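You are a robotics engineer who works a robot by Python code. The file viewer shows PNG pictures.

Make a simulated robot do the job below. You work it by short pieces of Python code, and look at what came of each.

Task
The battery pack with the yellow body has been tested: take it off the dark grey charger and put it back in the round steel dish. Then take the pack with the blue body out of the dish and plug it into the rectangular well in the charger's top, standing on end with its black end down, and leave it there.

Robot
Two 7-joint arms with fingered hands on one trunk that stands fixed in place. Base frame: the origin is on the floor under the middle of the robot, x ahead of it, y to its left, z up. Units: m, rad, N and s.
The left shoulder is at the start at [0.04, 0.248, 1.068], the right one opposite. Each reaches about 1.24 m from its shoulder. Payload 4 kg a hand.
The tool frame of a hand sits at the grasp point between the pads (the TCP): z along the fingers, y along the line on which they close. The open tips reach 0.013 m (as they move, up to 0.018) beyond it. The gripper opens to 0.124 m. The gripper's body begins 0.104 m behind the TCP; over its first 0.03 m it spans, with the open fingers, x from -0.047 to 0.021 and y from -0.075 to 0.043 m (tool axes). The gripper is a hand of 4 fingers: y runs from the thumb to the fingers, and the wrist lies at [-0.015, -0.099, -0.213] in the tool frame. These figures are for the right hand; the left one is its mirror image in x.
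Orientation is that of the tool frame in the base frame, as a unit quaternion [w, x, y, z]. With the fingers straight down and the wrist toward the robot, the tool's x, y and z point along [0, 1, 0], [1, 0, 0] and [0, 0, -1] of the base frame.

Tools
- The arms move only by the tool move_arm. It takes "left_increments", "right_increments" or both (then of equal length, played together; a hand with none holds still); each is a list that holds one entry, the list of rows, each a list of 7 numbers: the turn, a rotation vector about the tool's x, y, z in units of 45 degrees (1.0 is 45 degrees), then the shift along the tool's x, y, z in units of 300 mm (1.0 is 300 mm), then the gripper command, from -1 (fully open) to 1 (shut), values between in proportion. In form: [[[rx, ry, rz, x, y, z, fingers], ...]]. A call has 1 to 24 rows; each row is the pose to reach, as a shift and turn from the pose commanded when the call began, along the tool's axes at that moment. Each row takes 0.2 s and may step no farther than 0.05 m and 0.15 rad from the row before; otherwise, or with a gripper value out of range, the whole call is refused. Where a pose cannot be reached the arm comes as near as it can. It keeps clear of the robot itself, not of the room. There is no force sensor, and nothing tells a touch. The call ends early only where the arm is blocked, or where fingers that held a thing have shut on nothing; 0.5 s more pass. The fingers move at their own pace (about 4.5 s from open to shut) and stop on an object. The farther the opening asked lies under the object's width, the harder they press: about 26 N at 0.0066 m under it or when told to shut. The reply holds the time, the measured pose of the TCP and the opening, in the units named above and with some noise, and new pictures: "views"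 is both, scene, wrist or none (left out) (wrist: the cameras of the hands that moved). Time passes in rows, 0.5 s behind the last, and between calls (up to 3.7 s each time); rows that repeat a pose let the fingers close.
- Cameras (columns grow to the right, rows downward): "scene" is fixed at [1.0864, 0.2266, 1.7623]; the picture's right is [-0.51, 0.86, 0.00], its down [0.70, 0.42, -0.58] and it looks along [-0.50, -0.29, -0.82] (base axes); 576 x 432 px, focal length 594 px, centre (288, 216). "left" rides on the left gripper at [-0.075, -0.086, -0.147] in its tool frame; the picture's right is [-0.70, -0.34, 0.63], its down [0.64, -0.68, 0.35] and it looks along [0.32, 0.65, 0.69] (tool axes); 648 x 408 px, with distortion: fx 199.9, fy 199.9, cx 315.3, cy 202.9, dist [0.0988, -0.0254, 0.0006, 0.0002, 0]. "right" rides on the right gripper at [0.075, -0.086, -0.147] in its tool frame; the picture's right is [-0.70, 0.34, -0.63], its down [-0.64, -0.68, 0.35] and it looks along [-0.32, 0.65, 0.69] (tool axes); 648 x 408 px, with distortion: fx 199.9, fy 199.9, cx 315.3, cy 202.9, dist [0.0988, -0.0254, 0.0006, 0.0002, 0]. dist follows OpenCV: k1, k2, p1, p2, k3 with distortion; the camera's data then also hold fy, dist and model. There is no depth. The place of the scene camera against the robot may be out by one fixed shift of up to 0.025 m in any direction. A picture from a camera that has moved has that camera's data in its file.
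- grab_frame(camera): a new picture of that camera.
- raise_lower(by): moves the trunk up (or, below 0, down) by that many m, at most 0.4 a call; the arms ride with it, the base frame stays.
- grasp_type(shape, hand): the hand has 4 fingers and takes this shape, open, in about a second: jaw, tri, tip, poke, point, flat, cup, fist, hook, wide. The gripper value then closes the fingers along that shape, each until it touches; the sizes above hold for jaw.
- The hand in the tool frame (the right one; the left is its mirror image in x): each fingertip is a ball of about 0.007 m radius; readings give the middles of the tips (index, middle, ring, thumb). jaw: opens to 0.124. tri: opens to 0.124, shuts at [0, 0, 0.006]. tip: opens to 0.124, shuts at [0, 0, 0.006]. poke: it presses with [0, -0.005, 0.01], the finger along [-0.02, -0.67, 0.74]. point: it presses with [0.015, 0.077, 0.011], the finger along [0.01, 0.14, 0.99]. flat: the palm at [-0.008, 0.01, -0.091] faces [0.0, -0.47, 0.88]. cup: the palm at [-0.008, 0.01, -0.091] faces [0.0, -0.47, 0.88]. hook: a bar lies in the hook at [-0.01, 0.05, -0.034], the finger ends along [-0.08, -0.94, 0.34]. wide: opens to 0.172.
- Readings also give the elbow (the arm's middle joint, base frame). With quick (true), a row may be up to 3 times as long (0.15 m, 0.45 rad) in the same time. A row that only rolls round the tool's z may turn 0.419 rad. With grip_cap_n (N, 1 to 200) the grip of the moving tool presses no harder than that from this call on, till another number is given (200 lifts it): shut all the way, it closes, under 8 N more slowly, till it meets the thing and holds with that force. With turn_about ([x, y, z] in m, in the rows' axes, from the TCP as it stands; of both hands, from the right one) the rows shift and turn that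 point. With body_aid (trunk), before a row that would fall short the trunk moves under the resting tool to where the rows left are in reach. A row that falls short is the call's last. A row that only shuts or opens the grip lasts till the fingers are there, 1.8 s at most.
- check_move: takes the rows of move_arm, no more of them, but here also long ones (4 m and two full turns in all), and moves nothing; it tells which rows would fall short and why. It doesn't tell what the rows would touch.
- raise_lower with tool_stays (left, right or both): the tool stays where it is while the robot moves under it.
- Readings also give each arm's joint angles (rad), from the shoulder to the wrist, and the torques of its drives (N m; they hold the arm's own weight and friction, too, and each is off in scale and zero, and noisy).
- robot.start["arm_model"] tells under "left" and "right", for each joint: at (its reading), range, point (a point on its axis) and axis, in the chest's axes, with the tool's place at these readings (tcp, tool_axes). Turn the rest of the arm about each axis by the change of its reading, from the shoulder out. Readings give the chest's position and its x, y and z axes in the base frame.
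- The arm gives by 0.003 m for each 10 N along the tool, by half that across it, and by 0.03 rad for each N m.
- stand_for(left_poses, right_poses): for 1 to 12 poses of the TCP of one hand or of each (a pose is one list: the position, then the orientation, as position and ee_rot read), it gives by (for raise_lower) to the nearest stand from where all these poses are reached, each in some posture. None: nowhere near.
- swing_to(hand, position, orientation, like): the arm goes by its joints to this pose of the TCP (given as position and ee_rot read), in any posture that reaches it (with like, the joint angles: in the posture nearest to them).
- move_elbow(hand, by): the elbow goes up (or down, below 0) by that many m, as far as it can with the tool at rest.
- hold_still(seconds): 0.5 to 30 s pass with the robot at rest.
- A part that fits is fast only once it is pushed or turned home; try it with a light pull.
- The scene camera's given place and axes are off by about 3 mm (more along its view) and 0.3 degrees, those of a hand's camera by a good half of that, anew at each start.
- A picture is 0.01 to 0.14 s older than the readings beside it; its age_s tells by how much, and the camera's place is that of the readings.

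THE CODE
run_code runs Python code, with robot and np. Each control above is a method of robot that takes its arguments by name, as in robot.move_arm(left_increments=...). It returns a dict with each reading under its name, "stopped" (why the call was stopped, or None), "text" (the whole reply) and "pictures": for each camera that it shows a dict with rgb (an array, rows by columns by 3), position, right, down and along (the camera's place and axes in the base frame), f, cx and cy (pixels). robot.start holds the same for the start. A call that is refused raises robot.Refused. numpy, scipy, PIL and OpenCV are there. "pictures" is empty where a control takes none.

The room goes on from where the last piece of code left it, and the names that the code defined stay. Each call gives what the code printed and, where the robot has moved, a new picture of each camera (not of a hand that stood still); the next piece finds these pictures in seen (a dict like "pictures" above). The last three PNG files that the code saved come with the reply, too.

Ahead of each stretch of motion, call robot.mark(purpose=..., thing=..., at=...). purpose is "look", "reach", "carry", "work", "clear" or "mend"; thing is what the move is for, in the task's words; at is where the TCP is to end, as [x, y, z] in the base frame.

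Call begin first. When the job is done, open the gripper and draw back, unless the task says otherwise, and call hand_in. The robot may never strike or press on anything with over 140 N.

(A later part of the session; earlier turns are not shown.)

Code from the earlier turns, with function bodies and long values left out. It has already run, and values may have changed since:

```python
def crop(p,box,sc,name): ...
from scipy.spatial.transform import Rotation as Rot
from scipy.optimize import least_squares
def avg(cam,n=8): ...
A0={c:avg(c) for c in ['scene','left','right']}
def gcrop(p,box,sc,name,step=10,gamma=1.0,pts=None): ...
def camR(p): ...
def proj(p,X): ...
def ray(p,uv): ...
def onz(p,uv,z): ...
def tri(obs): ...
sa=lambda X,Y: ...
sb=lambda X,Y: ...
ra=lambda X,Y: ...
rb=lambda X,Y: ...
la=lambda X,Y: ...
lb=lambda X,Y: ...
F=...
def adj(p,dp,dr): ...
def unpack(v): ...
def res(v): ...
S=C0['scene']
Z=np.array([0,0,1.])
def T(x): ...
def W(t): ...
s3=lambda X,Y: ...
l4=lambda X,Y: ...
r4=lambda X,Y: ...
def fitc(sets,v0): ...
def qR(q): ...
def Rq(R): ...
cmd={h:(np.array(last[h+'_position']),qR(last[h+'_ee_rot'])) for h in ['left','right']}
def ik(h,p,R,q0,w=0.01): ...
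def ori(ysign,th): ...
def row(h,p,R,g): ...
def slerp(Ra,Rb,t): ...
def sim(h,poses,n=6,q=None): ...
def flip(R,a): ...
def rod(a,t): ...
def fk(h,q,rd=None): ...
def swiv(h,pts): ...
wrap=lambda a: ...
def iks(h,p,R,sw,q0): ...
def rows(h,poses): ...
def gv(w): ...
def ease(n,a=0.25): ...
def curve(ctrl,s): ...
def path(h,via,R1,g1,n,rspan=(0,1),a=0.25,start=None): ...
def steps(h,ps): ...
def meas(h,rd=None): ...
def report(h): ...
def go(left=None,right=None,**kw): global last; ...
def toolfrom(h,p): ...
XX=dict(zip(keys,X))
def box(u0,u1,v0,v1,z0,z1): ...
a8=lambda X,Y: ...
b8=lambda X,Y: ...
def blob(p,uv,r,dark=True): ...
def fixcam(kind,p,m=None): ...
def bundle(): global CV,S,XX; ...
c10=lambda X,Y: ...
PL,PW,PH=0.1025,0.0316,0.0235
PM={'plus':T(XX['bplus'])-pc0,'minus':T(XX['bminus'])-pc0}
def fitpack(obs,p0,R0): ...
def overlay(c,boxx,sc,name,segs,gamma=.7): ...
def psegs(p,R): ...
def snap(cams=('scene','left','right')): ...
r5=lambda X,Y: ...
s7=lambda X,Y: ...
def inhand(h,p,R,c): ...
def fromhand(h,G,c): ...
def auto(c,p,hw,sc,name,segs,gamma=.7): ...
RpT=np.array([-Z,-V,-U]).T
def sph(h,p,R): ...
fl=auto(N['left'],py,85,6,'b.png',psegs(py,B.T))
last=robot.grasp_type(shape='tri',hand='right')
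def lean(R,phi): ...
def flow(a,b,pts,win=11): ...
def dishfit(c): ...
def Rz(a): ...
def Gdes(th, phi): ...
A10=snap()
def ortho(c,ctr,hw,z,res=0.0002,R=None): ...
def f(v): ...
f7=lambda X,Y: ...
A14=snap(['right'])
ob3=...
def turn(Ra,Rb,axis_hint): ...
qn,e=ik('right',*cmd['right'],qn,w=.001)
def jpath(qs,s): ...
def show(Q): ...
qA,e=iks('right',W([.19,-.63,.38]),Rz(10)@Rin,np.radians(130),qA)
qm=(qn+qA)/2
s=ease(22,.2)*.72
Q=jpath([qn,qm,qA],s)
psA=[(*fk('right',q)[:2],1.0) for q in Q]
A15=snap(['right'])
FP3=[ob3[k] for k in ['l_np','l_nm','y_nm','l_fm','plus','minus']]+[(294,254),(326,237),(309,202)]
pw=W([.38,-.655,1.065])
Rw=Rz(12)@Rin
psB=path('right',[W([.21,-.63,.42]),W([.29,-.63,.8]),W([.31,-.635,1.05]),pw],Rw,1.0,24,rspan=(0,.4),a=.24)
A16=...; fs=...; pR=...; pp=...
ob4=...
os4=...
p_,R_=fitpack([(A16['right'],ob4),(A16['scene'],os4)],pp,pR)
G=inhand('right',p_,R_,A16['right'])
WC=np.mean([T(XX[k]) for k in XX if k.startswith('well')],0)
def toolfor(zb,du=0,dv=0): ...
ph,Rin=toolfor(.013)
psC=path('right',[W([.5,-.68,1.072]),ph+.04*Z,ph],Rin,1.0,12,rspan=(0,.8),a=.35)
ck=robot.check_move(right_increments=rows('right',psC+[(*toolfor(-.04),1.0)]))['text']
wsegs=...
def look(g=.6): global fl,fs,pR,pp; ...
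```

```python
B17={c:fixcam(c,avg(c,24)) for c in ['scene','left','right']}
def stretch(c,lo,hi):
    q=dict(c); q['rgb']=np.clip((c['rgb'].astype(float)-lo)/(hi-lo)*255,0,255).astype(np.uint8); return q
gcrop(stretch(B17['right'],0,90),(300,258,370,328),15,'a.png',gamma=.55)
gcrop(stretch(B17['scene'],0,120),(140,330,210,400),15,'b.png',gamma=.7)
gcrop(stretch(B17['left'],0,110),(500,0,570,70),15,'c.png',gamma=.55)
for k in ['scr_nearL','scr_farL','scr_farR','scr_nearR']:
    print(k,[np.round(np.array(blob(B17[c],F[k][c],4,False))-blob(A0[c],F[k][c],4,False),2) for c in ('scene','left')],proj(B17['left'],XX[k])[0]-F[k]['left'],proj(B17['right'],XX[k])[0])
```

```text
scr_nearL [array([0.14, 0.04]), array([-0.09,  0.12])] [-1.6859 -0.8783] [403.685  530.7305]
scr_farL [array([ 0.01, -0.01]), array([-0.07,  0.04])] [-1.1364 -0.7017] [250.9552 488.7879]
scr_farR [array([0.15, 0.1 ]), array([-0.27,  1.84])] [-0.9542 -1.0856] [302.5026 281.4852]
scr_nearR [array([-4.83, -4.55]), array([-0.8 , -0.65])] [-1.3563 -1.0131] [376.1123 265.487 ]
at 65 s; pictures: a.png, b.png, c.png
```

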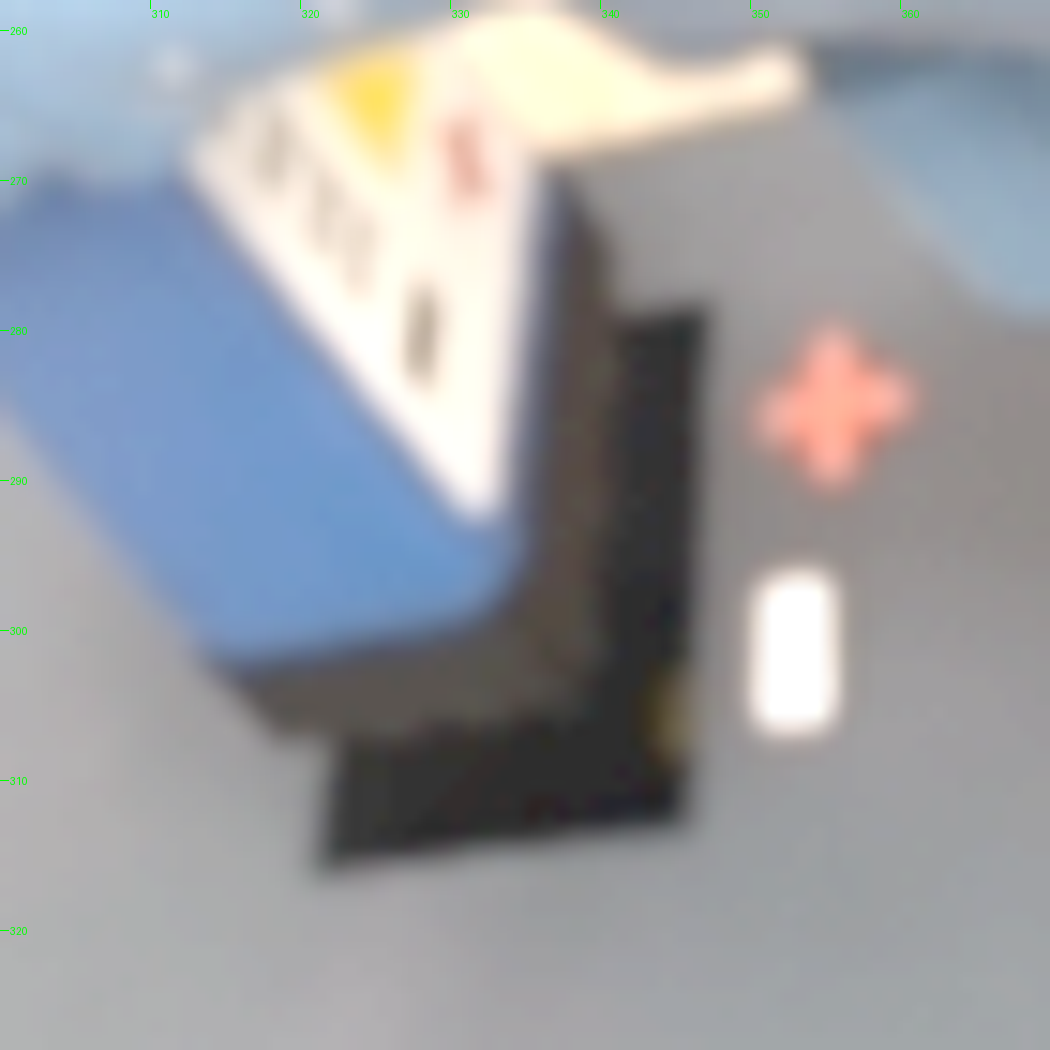

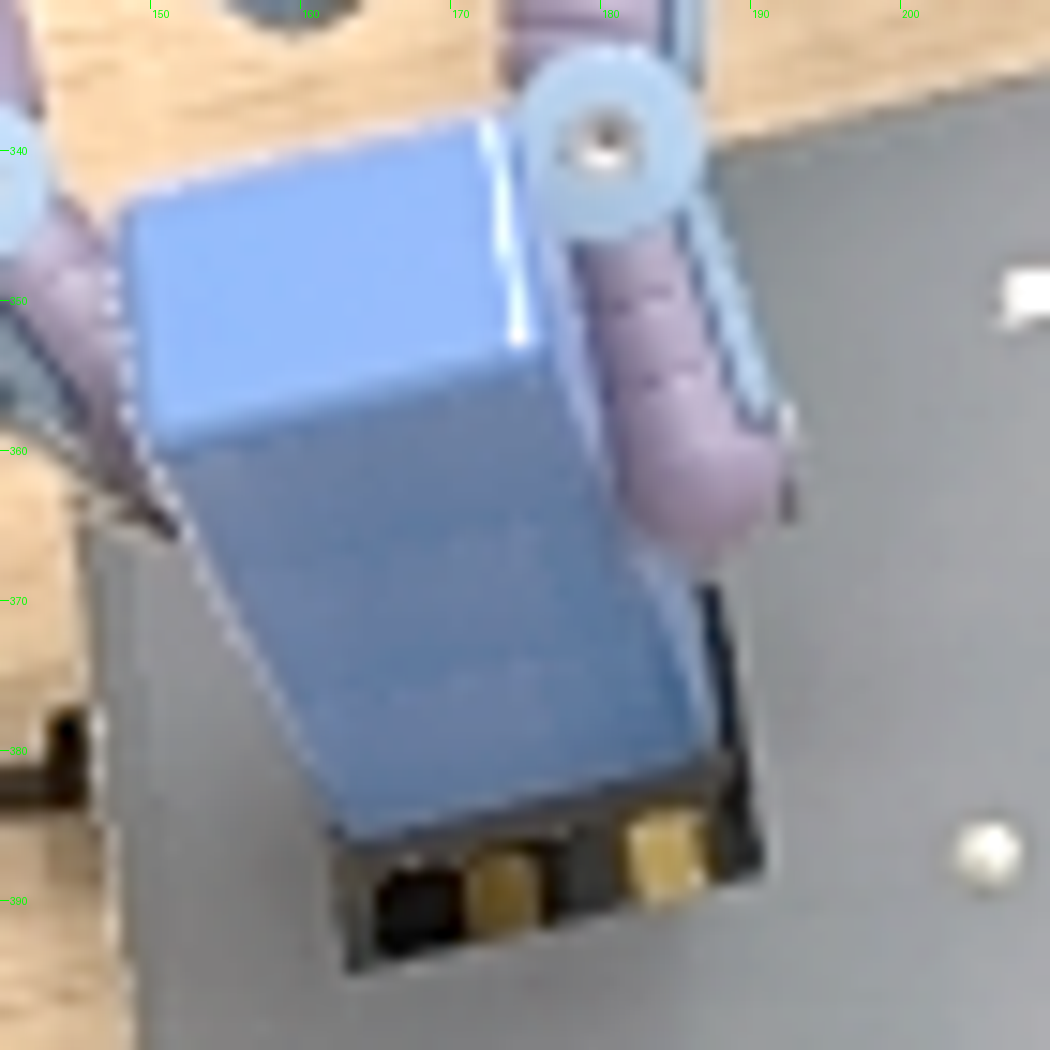

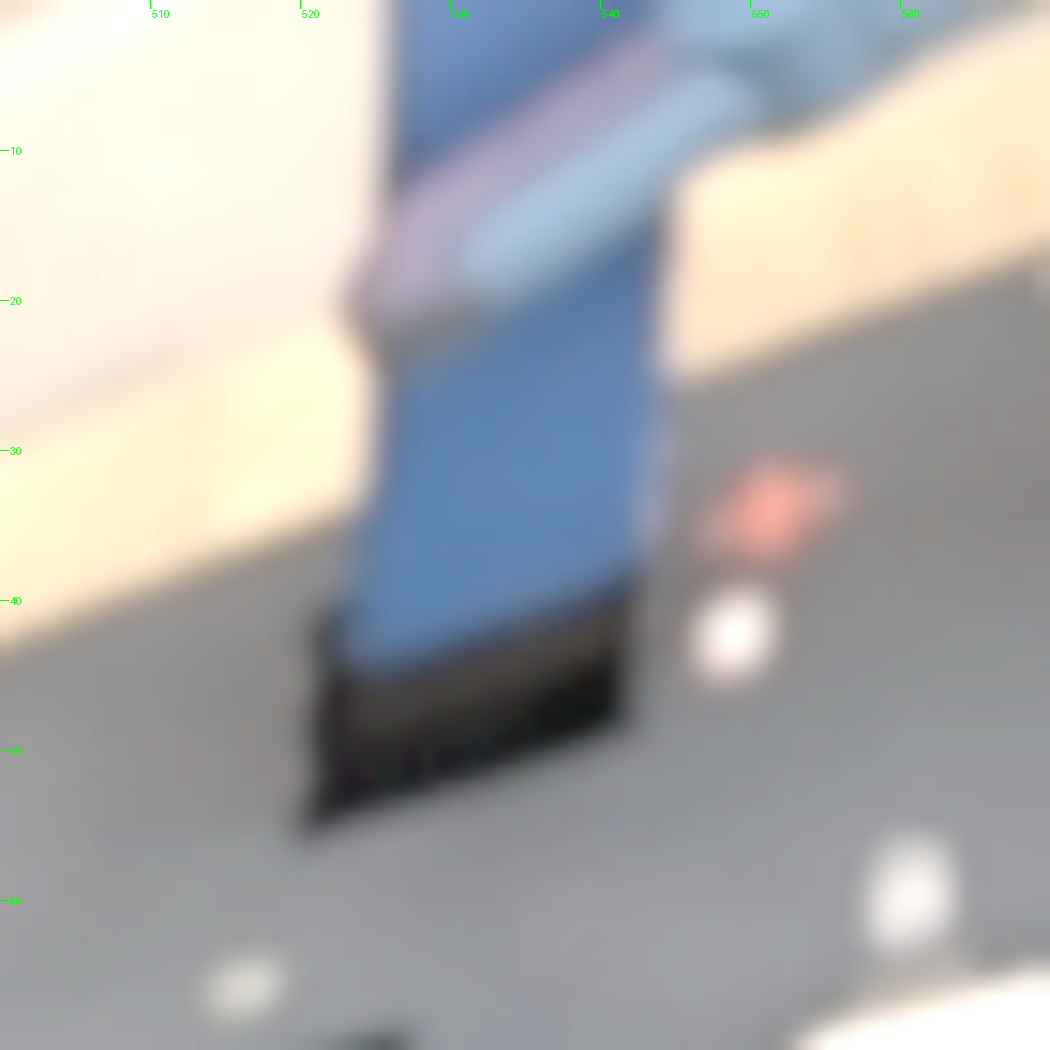

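```python
r15=lambda X,Y:(300+X/15,258+Y/15); s15=lambda X,Y:(140+X/15,330+Y/15); l15=lambda X,Y:(500+X/15,Y/15)
Sx=A10['scene']; s4=lambda X,Y:(130+X/4,290+Y/4)
zt=.951
CH={'nR':W([.5947,-.7135,zt]),'fR':W([.6226,-.7135,zt]),'nL':W([.5947,-.6753,zt]),'fL':W([.6226,-.6753,zt]),'plus':XX['plus'],
 'minus':onz(S,blob(Sx,s4(199,302),6,False),zt+.0004),'led':onz(S,s4(302,386),zt+.001),'dnR':onz(S,s4(333,340),zt),'dfR':onz(S,s4(350,420),zt),'s1':XX['scr_nearL'],'s2':XX['scr_farL']}
print({k:T(v).round(4) for k,v in CH.items()}); print('well by scene',[T(onz(S,uv,zt)) for uv in (s15(345,978),s15(767,877),s15(718,578))])
oR=dict(nR=r15(711,297),nL=r15(692,826),fL=r15(311,876),plus=r15(835,407),minus=r15(796,652),led=blob(B17['right'],(313.7,339.5),7,False),dnR=(325.6,355.7),dfR=(297.6,357.7))
oL=dict(nL=l15(634,727),fL=l15(296,842),plus=l15(771,511),minus=l15(735,637),led=l15(244,988),s1=F['scr_nearL']['left'],s2=F['scr_farL']['left'])
def reg(c,o):
    f=lambda v:np.r_[((proj(adj(c,v[:3],v[3:]),[CH[k] for k in o])-list(o.values()))/.4).ravel(),v[:3]/.0015,v[3:]/.003]
    s=least_squares(f,np.zeros(6),x_scale=.001); print(T(s.x[:3]),s.x[3:],(s.fun[:-6]*.4).round(1)); return adj(c,s.x[:3],s.x[3:])
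cR=reg(B17['right'],oR); cL=reg(B17['left'],oL); cS=B17['scene']
for k,o in dict(fmb=[(cR,r15(280,748)),(cS,s15(715,795))],cmb=[(cR,r15(212,672)),(cS,s15(706,755)),(cL,l15(335,692))],cmt=[(cR,r15(528,615)),(cL,l15(643,562))]).items():
    x,e=tri(o); print(k,(T(x)-WC)*1000,e)
f8=lambda X,Y:(235+X/7,190+Y/7)
PMb=dict(PM)
for k in PM:
    if len(k)==3 and k[0] in 'nc': PM[k]=np.array([PM[k][0],np.sign(PM[k][1])*.0168,np.sign(PM[k][2])*.012])
    if len(k)==3 and k[0]=='f': PM[k]=np.array([PM[k][0],np.sign(PM[k][1])*.016,np.sign(PM[k][2])*.0115])
o=[(cR,dict(fmb=r15(280,748),fmt=r15(597,710),fpt=r15(617,255),cmb=r15(212,672),cmt=r15(528,615),plus=r15(465,161),minus=r15(423,337),nmb=f8(130,314),l_nm=f8(328,295),y_nm=f8(386,242),y_np=f8(418,181))),
(cS,dict(cmb=s15(706,755),cpb=s15(345,848),npb=s15(148,452),nmb=s15(543,352),npt=s15(113,200),nmt=s15(505,108))),(cL,dict(cmb=l15(335,692),cmt=l15(643,562)))]
p_,R_=fitpack(o,pp,pR)
print('bottom',(T(p_+R_@[PL/2,0,0])-WC)*1000,'top',(T(p_-R_@[PL/2,0,0])-WC)*1000,'rot',np.degrees(T(Rot.from_matrix(R_@RpT.T).as_rotvec())))
overlay(cR,(235,190,385,340),7,'a.png',psegs(p_,R_)+wsegs,gamma=.5)
overlay(cS,(130,315,220,405),11,'b.png',psegs(p_,R_)+wsegs,gamma=.6)
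overlay(cL,(500,0,570,70),12,'c.png',psegs(p_,R_)+wsegs,gamma=.6)
```

```text
{'nR': array([ 0.5947, -0.7135,  0.951 ]), 'fR': array([ 0.6226, -0.7135,  0.951 ]), 'nL': array([ 0.5947, -0.6753,  0.951 ]), 'fL': array([ 0.6226, -0.6753,  0.951 ]), 'plus': array([ 0.5845, -0.7029,  0.9515]), 'minus': array([ 0.5872, -0.686 ,  0.9514]), 'led': array([ 0.6257, -0.6557,  0.952 ]), 'dnR': array([ 0.6119, -0.6426,  0.951 ]), 'dfR': array([ 0.641 , -0.6418,  0.951 ]), 's1': array([ 0.5594, -0.5753,  0.9509]), 's2': array([ 0.6572, -0.5753,  0.951 ])}
well by scene [array([ 0.6233, -0.714 ,  0.951 ]), array([ 0.6233, -0.6753,  0.951 ]), array([ 0.594 , -0.6755,  0.951 ])]
[ 0.0009  0.0009 -0.0006] [-0.0008  0.0001  0.0029] [-0.2  0.2 -0.4  0.4  0.1  0.1 -0.2 -0.2 -0.2 -0.3  0.4 -1.3  0.2  0.5
  0.2  0.6]
[ 0.0008 -0.0005  0.0005] [-0.0008 -0.0027  0.0008] [ 0.   0.5 -0.   0.4 -0.1 -0.2 -0.2 -0.5  0.3 -0.6 -0.1  0.2  0.   0.2]
fmb [10.2329 16.69   11.1324] [[0.1, -0.4], [0.2, 0.1]]
cmb [10.4688 17.0768 19.8515] [[-0.1, 0.1], [0.3, 0.6], [0.7, -0.5]]
cmt [-13.2744  16.8556  21.2147] [[-0.4, -0.6], [0.2, 0.3]]
rms 0.72
bottom [-1.6382  1.4242 11.7818] top [ -0.8971  -0.2384 114.2657] rot [0.9304 0.4121 0.2654]
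at 65 s; pictures: a.png, b.png, c.png
```

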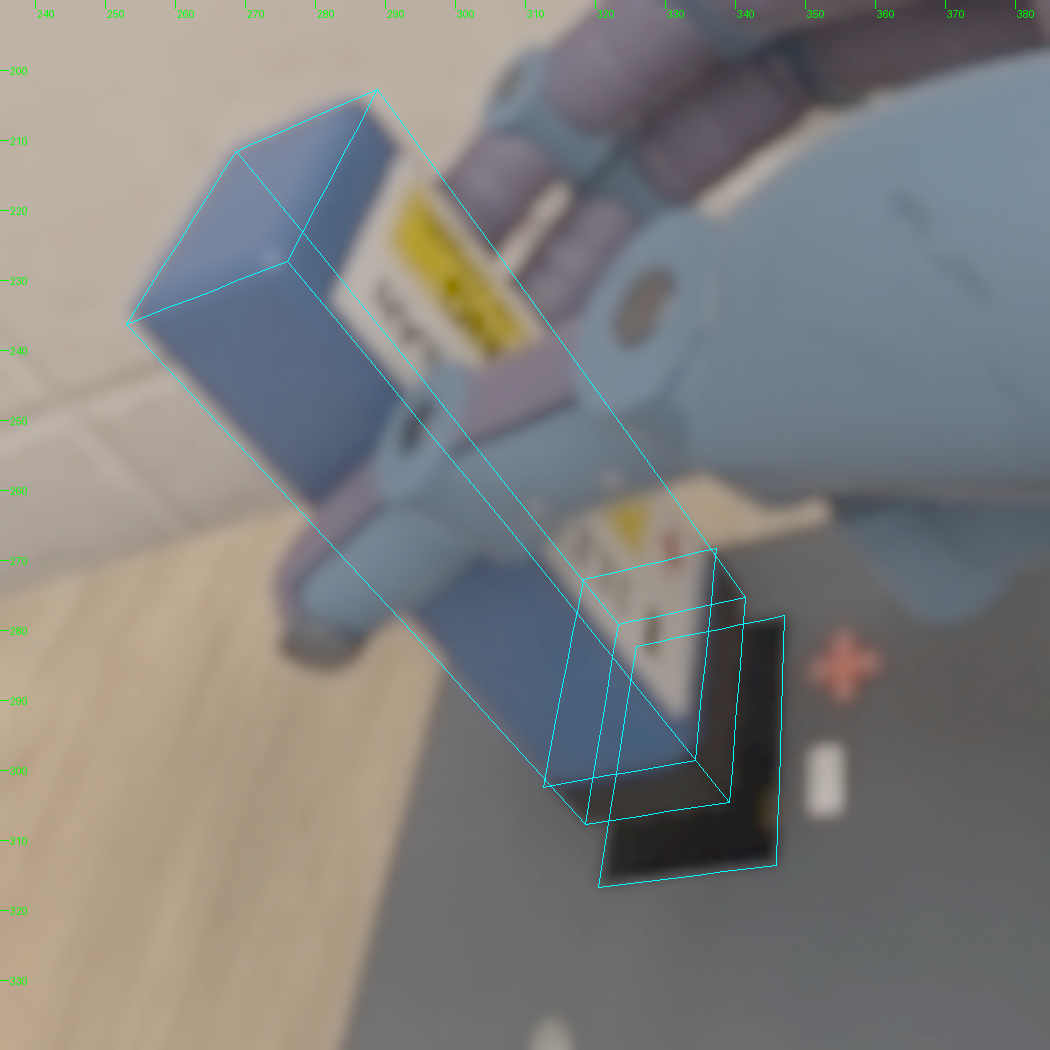

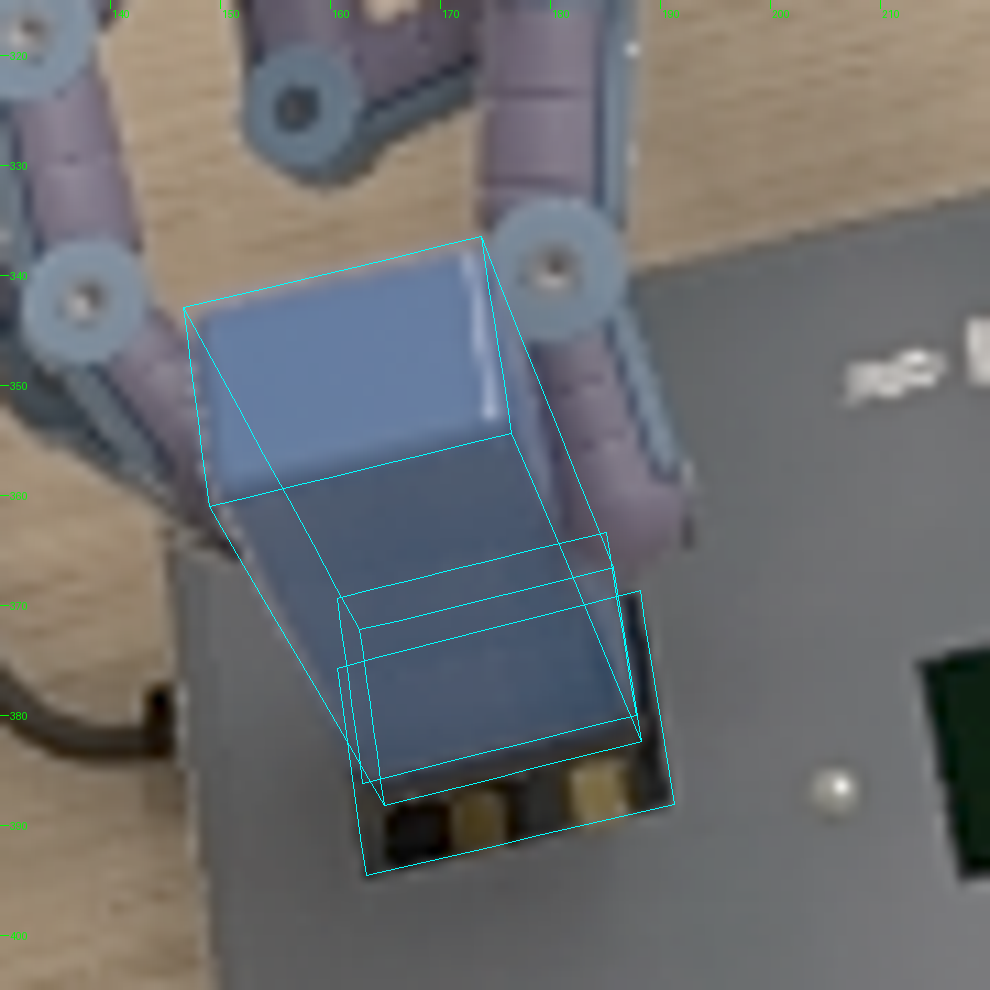

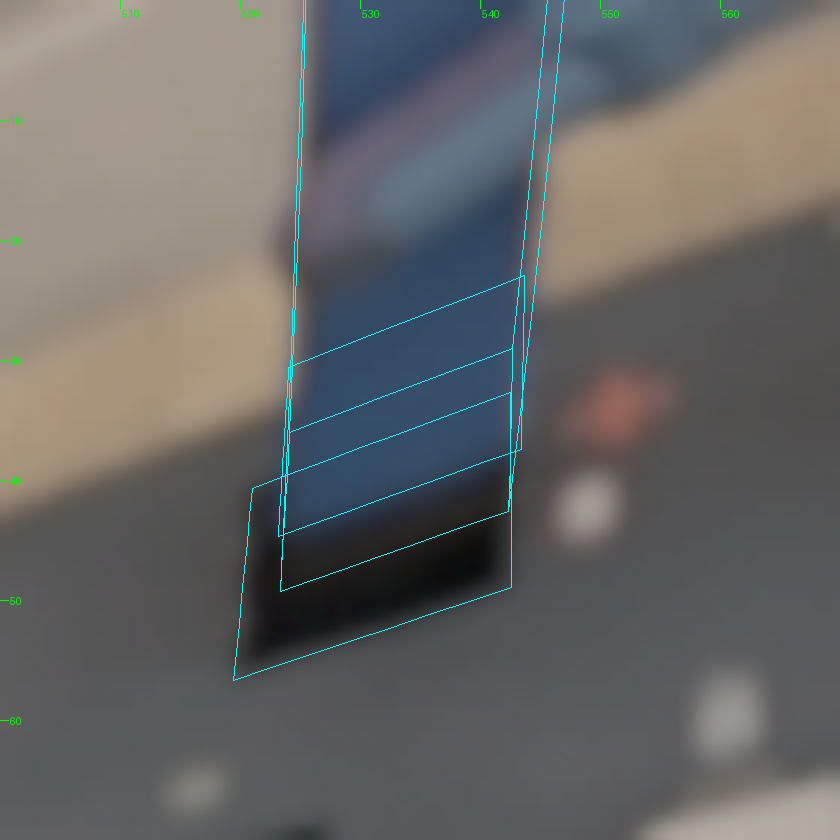

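```python
pc_,Rc_=cmd['right']; Gc=(Rc_.T@(p_-pc_),Rc_.T@R_)   # pack in the commanded frame
G=inhand('right',p_,R_,cR)
def toolfor(zb,du=0,dv=0):
    R=RpT@Gc[1].T; return W([WC[0]+du,WC[1]+dv+.0001,WC[2]+zb+PL/2])-R@Gc[0],R
robot.mark(purpose='work',thing='the pack with the blue body',at=[float(x) for x in toolfor(-.029)[0]])
go(right=[(*toolfor(z/1000),1.0) for z in (9.5,6.5,3.5,0,-4,-8,-12,-15)])
CL0=cL
def look(g=.55):
    global pp,pR
    A={c:fixcam(c,avg(c,12)) for c in ['scene','left','right']}; pp,pR=fromhand('right',G,A['right']); l=dict(CL0); l['rgb']=A['left']['rgb']; A['left']=l
    print('predicted bottom',((T(pp+pR@[PL/2,0,0])-WC)*1000).round(1))
    overlay(A['right'],(235,190,385,340),7,'a.png',psegs(pp,pR)+wsegs,gamma=g)
    overlay(A['scene'],(130,325,220,415),11,'b.png',psegs(pp,pR)+wsegs,gamma=g)
    overlay(A['left'],(500,0,630,80),8,'c.png',psegs(pp,pR)+wsegs,gamma=g)
    print('charger shift px',[np.round(np.array(blob(A['scene'],F[k]['scene'],4,False))-blob(A0['scene'],F[k]['scene'],4,False),2) for k in ['scr_farL','scr_farR']])
    return A
A18=look(); FP4=FP3[:3]+[(294.5,250.5),(327,234),(307.5,202)]; print(np.array(flow(B17['right'],A18['right'],FP4)))
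```

```text
t 67.2 stopped None chest [0.0081, 0.0012, 1.0722]
right T [ 0.6008 -0.6909  1.0037] err mm [-1.4  0.1  0. ] rot err [0.0006 0.0001 0.0009] gap 0.0331
  q [2.199, 0.464, -2.267, 1.868, 0.281, -1.269, -2.81] elbow [ 0.013 -0.657  1.267]
  tau [36.71, -3.29, 14.67, -5.49, -1.4, -0.57, -0.09]
  tips [[0.0087, 0.0231, 0.0064], [-0.009, 0.0233, 0.0065], [-0.0242, -0.0066, -0.0792], [-0.0004, -0.0239, 0.0082]]
  tipsT [[0.6032, -0.7146, 1.0128], [0.5992, -0.7153, 0.9955], [0.5223, -0.6648, 0.9964], [0.6143, -0.67, 0.9995]]
predicted bottom [ -1.    0.8 -13.7]
charger shift px [array([ 0.01, -0.  ]), array([0.12, 0.13])]
[[ 0.03  0.22]
 [ 0.18  0.42]
 [ 0.14  0.41]
 [-0.02  0.73]
 [-0.31  1.6 ]
 [-0.09  0.03]]
at 67 s; pictures: scene, right, a.png, b.png, c.png
```

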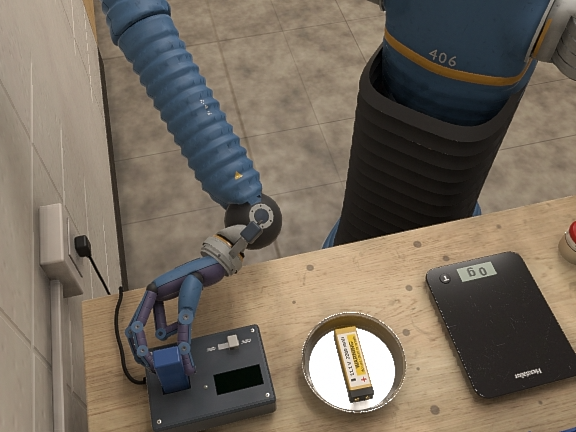

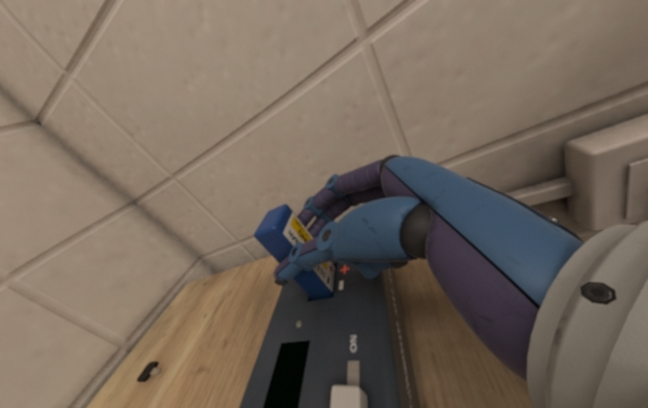

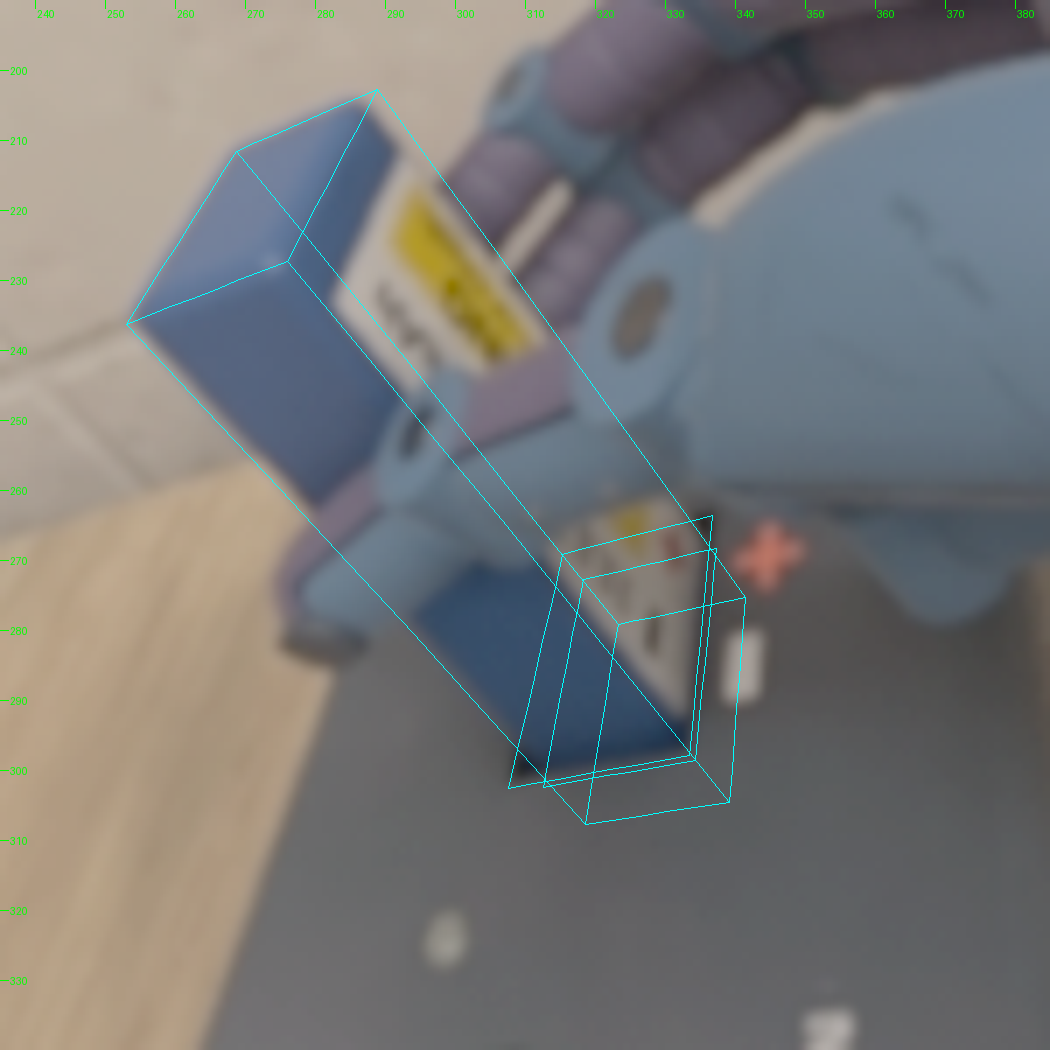

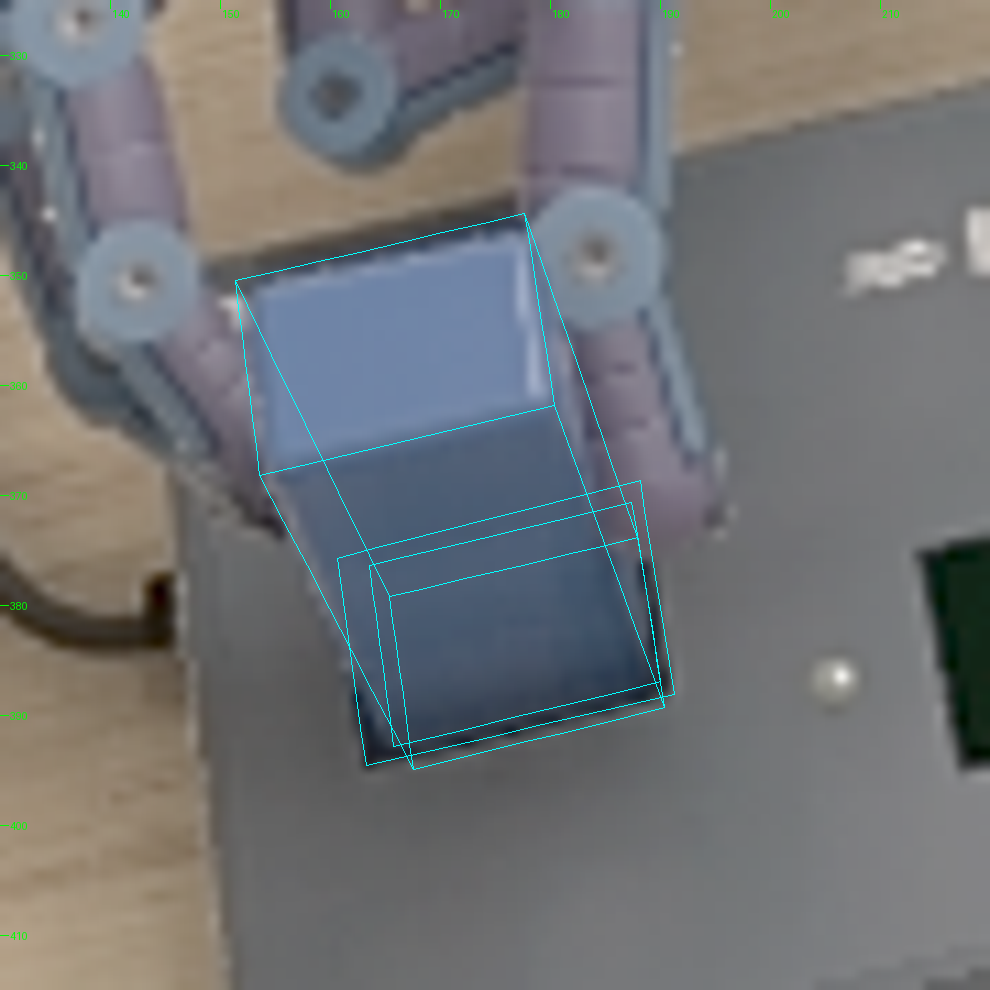

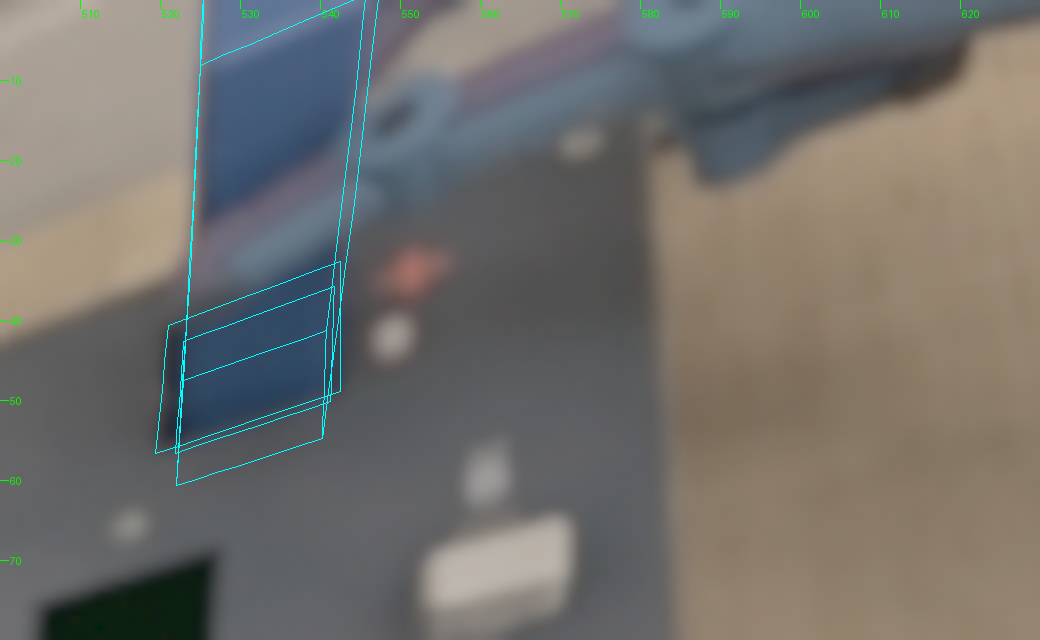

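```python
def zforce(rd,ref):
    q=np.array(rd['right_joint angles']); J=np.array([(fk('right',q+np.eye(7)[i]*1e-4)[0]-fk('right',q)[0])/1e-4 for i in range(7)])
    d=np.array(rd['right_joint torques'])-ref['right_joint torques']; w=1/np.array([1,.7,.7,.6,.15,.15,.1])
    return T(-np.linalg.lstsq(J*w[:,None],d*w,rcond=None)[0]).round(1)
ref=last
go(right=[(*toolfor(z/1000,.0004),1.0) for z in (-18,-21,-24,-27,-29,-31)])
print('force on hand',zforce(last,ref))
A19=look(); print(np.array(flow(A18['right'],A19['right'],FP4)))
```

```text
t 68.7 stopped None chest [0.0079, 0.0012, 1.0723]
right T [ 0.6017 -0.6913  0.9889] err mm [-0.9 -0.3  1.2] rot err [ 0.002  -0.0007  0.0022] gap 0.0331
  q [2.178, 0.461, -2.274, 1.861, 0.262, -1.276, -2.794] elbow [ 0.017 -0.663  1.259]
  tau [36.7, -2.48, 13.73, -4.31, -1.48, -0.55, -0.13]
  tips [[0.0087, 0.0231, 0.0064], [-0.009, 0.0233, 0.0065], [-0.0242, -0.0066, -0.0792], [0.0001, -0.023, 0.0085]]
  tipsT [[0.6041, -0.715, 0.998], [0.6001, -0.7157, 0.9807], [0.5232, -0.6652, 0.9816], [0.6154, -0.6712, 0.9853]]
force on hand [ 2.3 -1.4 -0. ]
predicted bottom [ -0.9  -1.7 -29.3]
charger shift px [array([ 0.01, -0.01]), array([0.12, 0.08])]
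[[-0.03 -0.07]
 [-0.04 -0.13]
 [-0.05 -0.04]
 [ 0.   -0.05]
 [ 0.01 -0.  ]
 [ 0.03  0.01]]
at 69 s; pictures: scene, right, a.png, b.png, c.png
```

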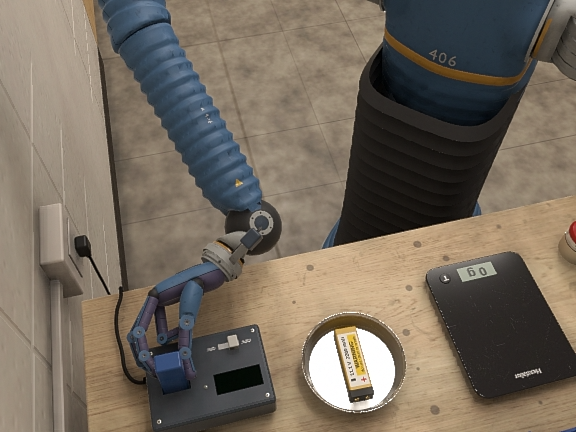

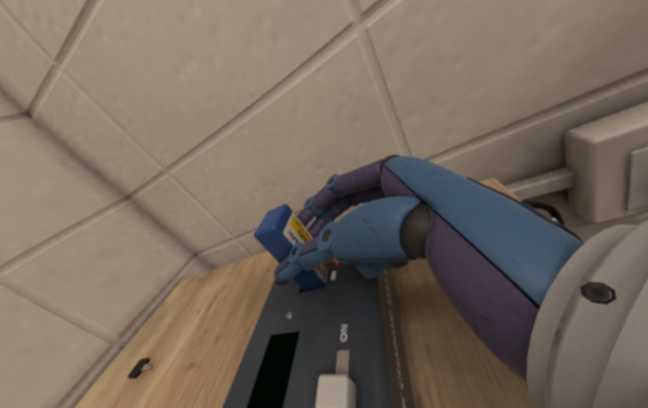

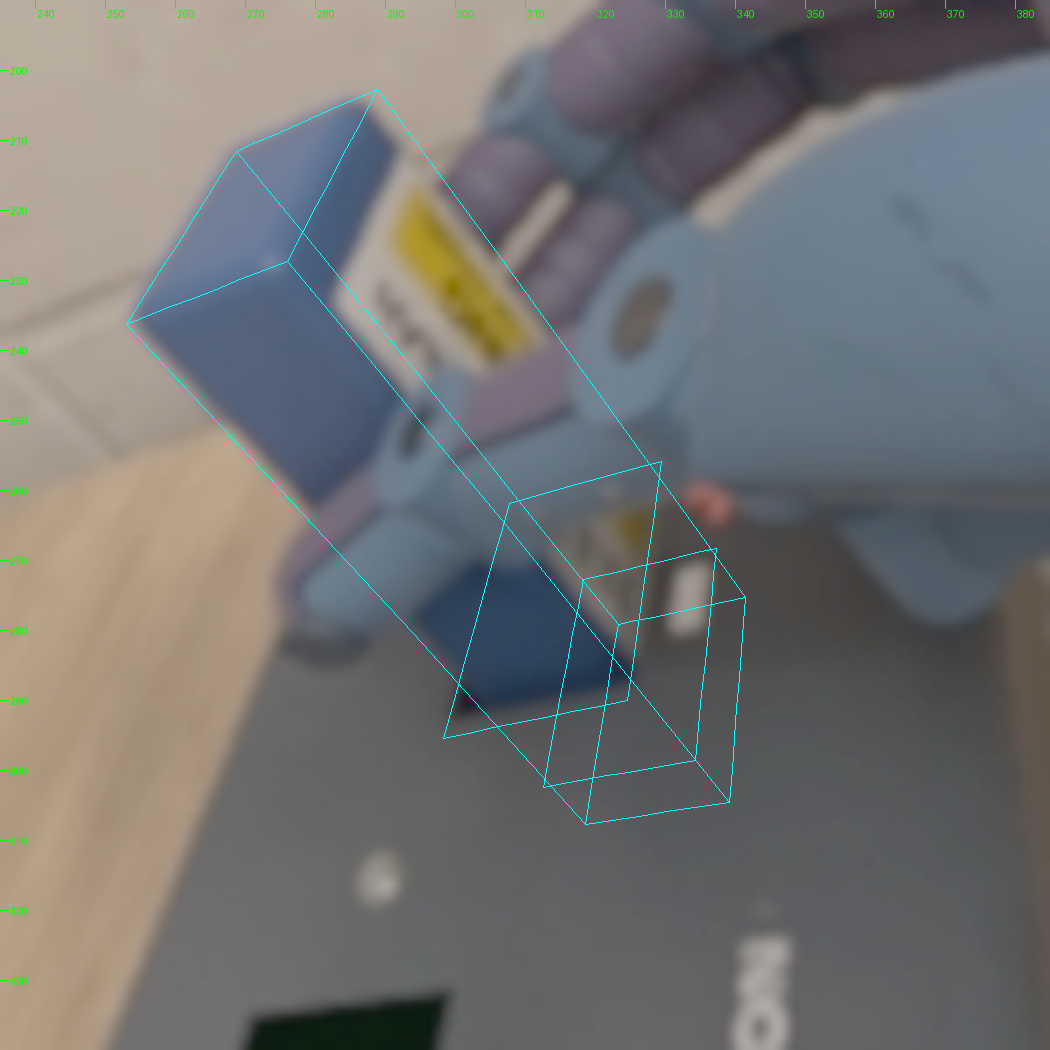

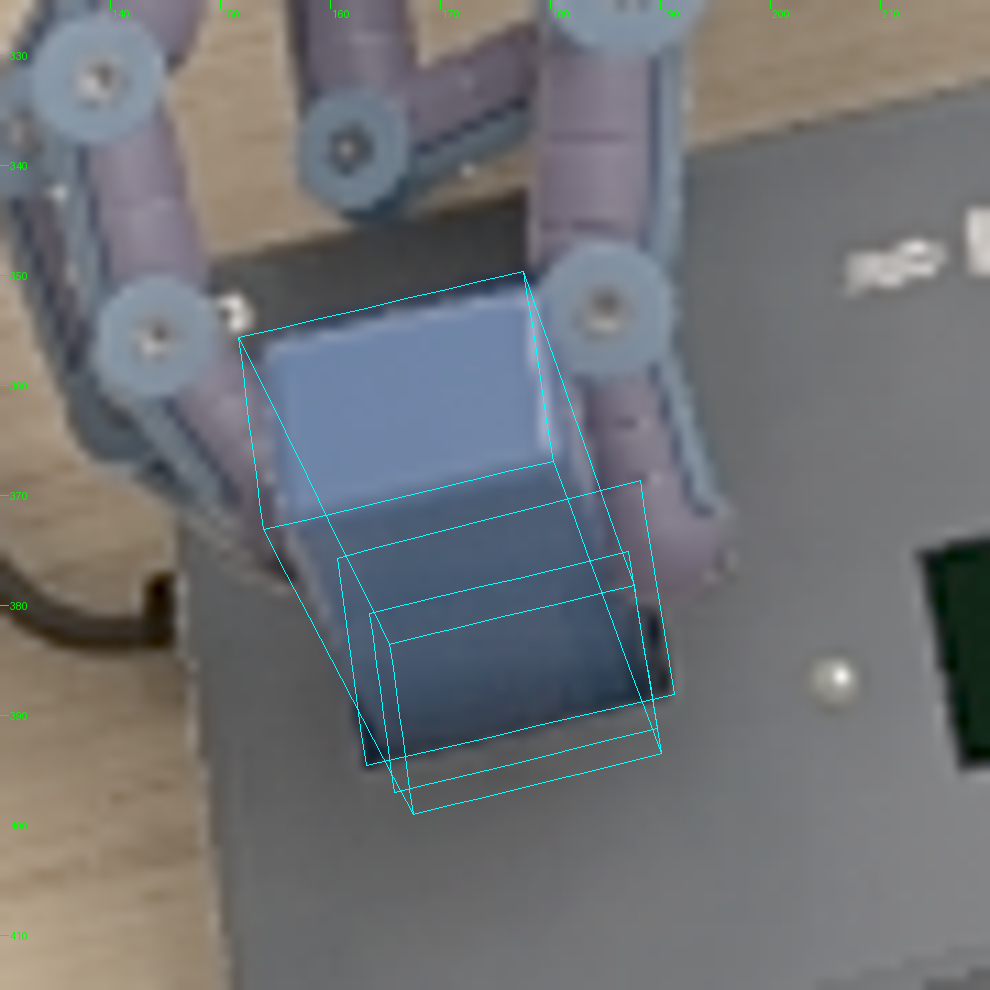

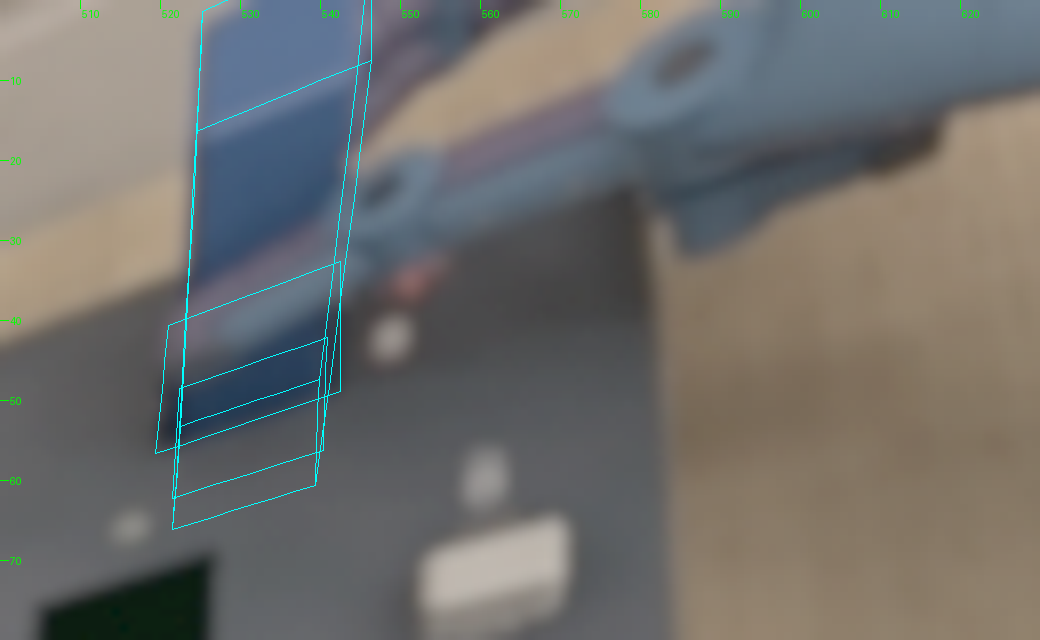

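```python
ref={'right_joint torques':(np.array(ref['right_joint torques'])+last['right_joint torques'])/2}
go(right=[(*toolfor(z/1000,.0004),1.0) for z in (-33,-35,-36)])
print('force on hand',zforce(last,ref))
A20=look(); print(np.array(flow(A18['right'],A20['right'],FP4)))
def topz(A):
    # height of the pack's top edge in the fixed left camera
    g=A['left']['rgb'].astype(float)[:32,531:540,0]; out=[]
    for c in g.T:
        d=-np.diff(c); k=np.argmax(d); w=np.clip(d[max(k-3,0):k+4],0,None)**2; out.append((w*np.arange(max(k-3,0),max(k-3,0)+len(w))).sum()/w.sum()+1)
    r=ray(CL0,(535.5,np.mean(out))); t=(WC[1]+.0165-T(CL0['position'])[1])/T(r)[1]
    return round(((CL0['position']+t*r)[2]-PL-WC[2])*1000,1)
print([topz(A) for A in (A18,A19,A20)])
```

```text
t 69.6 stopped None chest [0.0056, 0.0021, 1.0708]
right T [ 0.6005 -0.6922  0.988 ] err mm [-2.1 -1.2  5.3] rot err [ 0.0006 -0.0031  0.0024] gap 0.0325
  q [2.175, 0.461, -2.274, 1.861, 0.255, -1.278, -2.791] elbow [ 0.016 -0.661  1.259]
  tau [29.46, -5.47, 10.14, -1.4, 0.66, 0.63, -0.47]
  tips [[0.0087, 0.0231, 0.0064], [-0.009, 0.0233, 0.0065], [-0.0242, -0.0066, -0.0792], [0.0004, -0.0242, 0.0077]]
  tipsT [[0.6029, -0.7159, 0.9971], [0.599, -0.7166, 0.9798], [0.522, -0.6662, 0.9804], [0.6138, -0.6708, 0.9847]]
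force on hand [ 1.3 -1.7  9.8]
predicted bottom [ -2.7  -2.1 -29.1]
charger shift px [array([ 0.01, -0.01]), array([0.1 , 0.09])]
[[ 0.04 -1.13]
 [-0.18 -1.33]
 [-0.18 -1.17]
 [-0.14 -0.78]
 [-0.19 -0.66]
 [-0.1  -0.24]]
[np.float64(-17.0), np.float64(-31.8), np.float64(-30.8)]
at 70 s; pictures: scene, a.png, b.png, c.png
```

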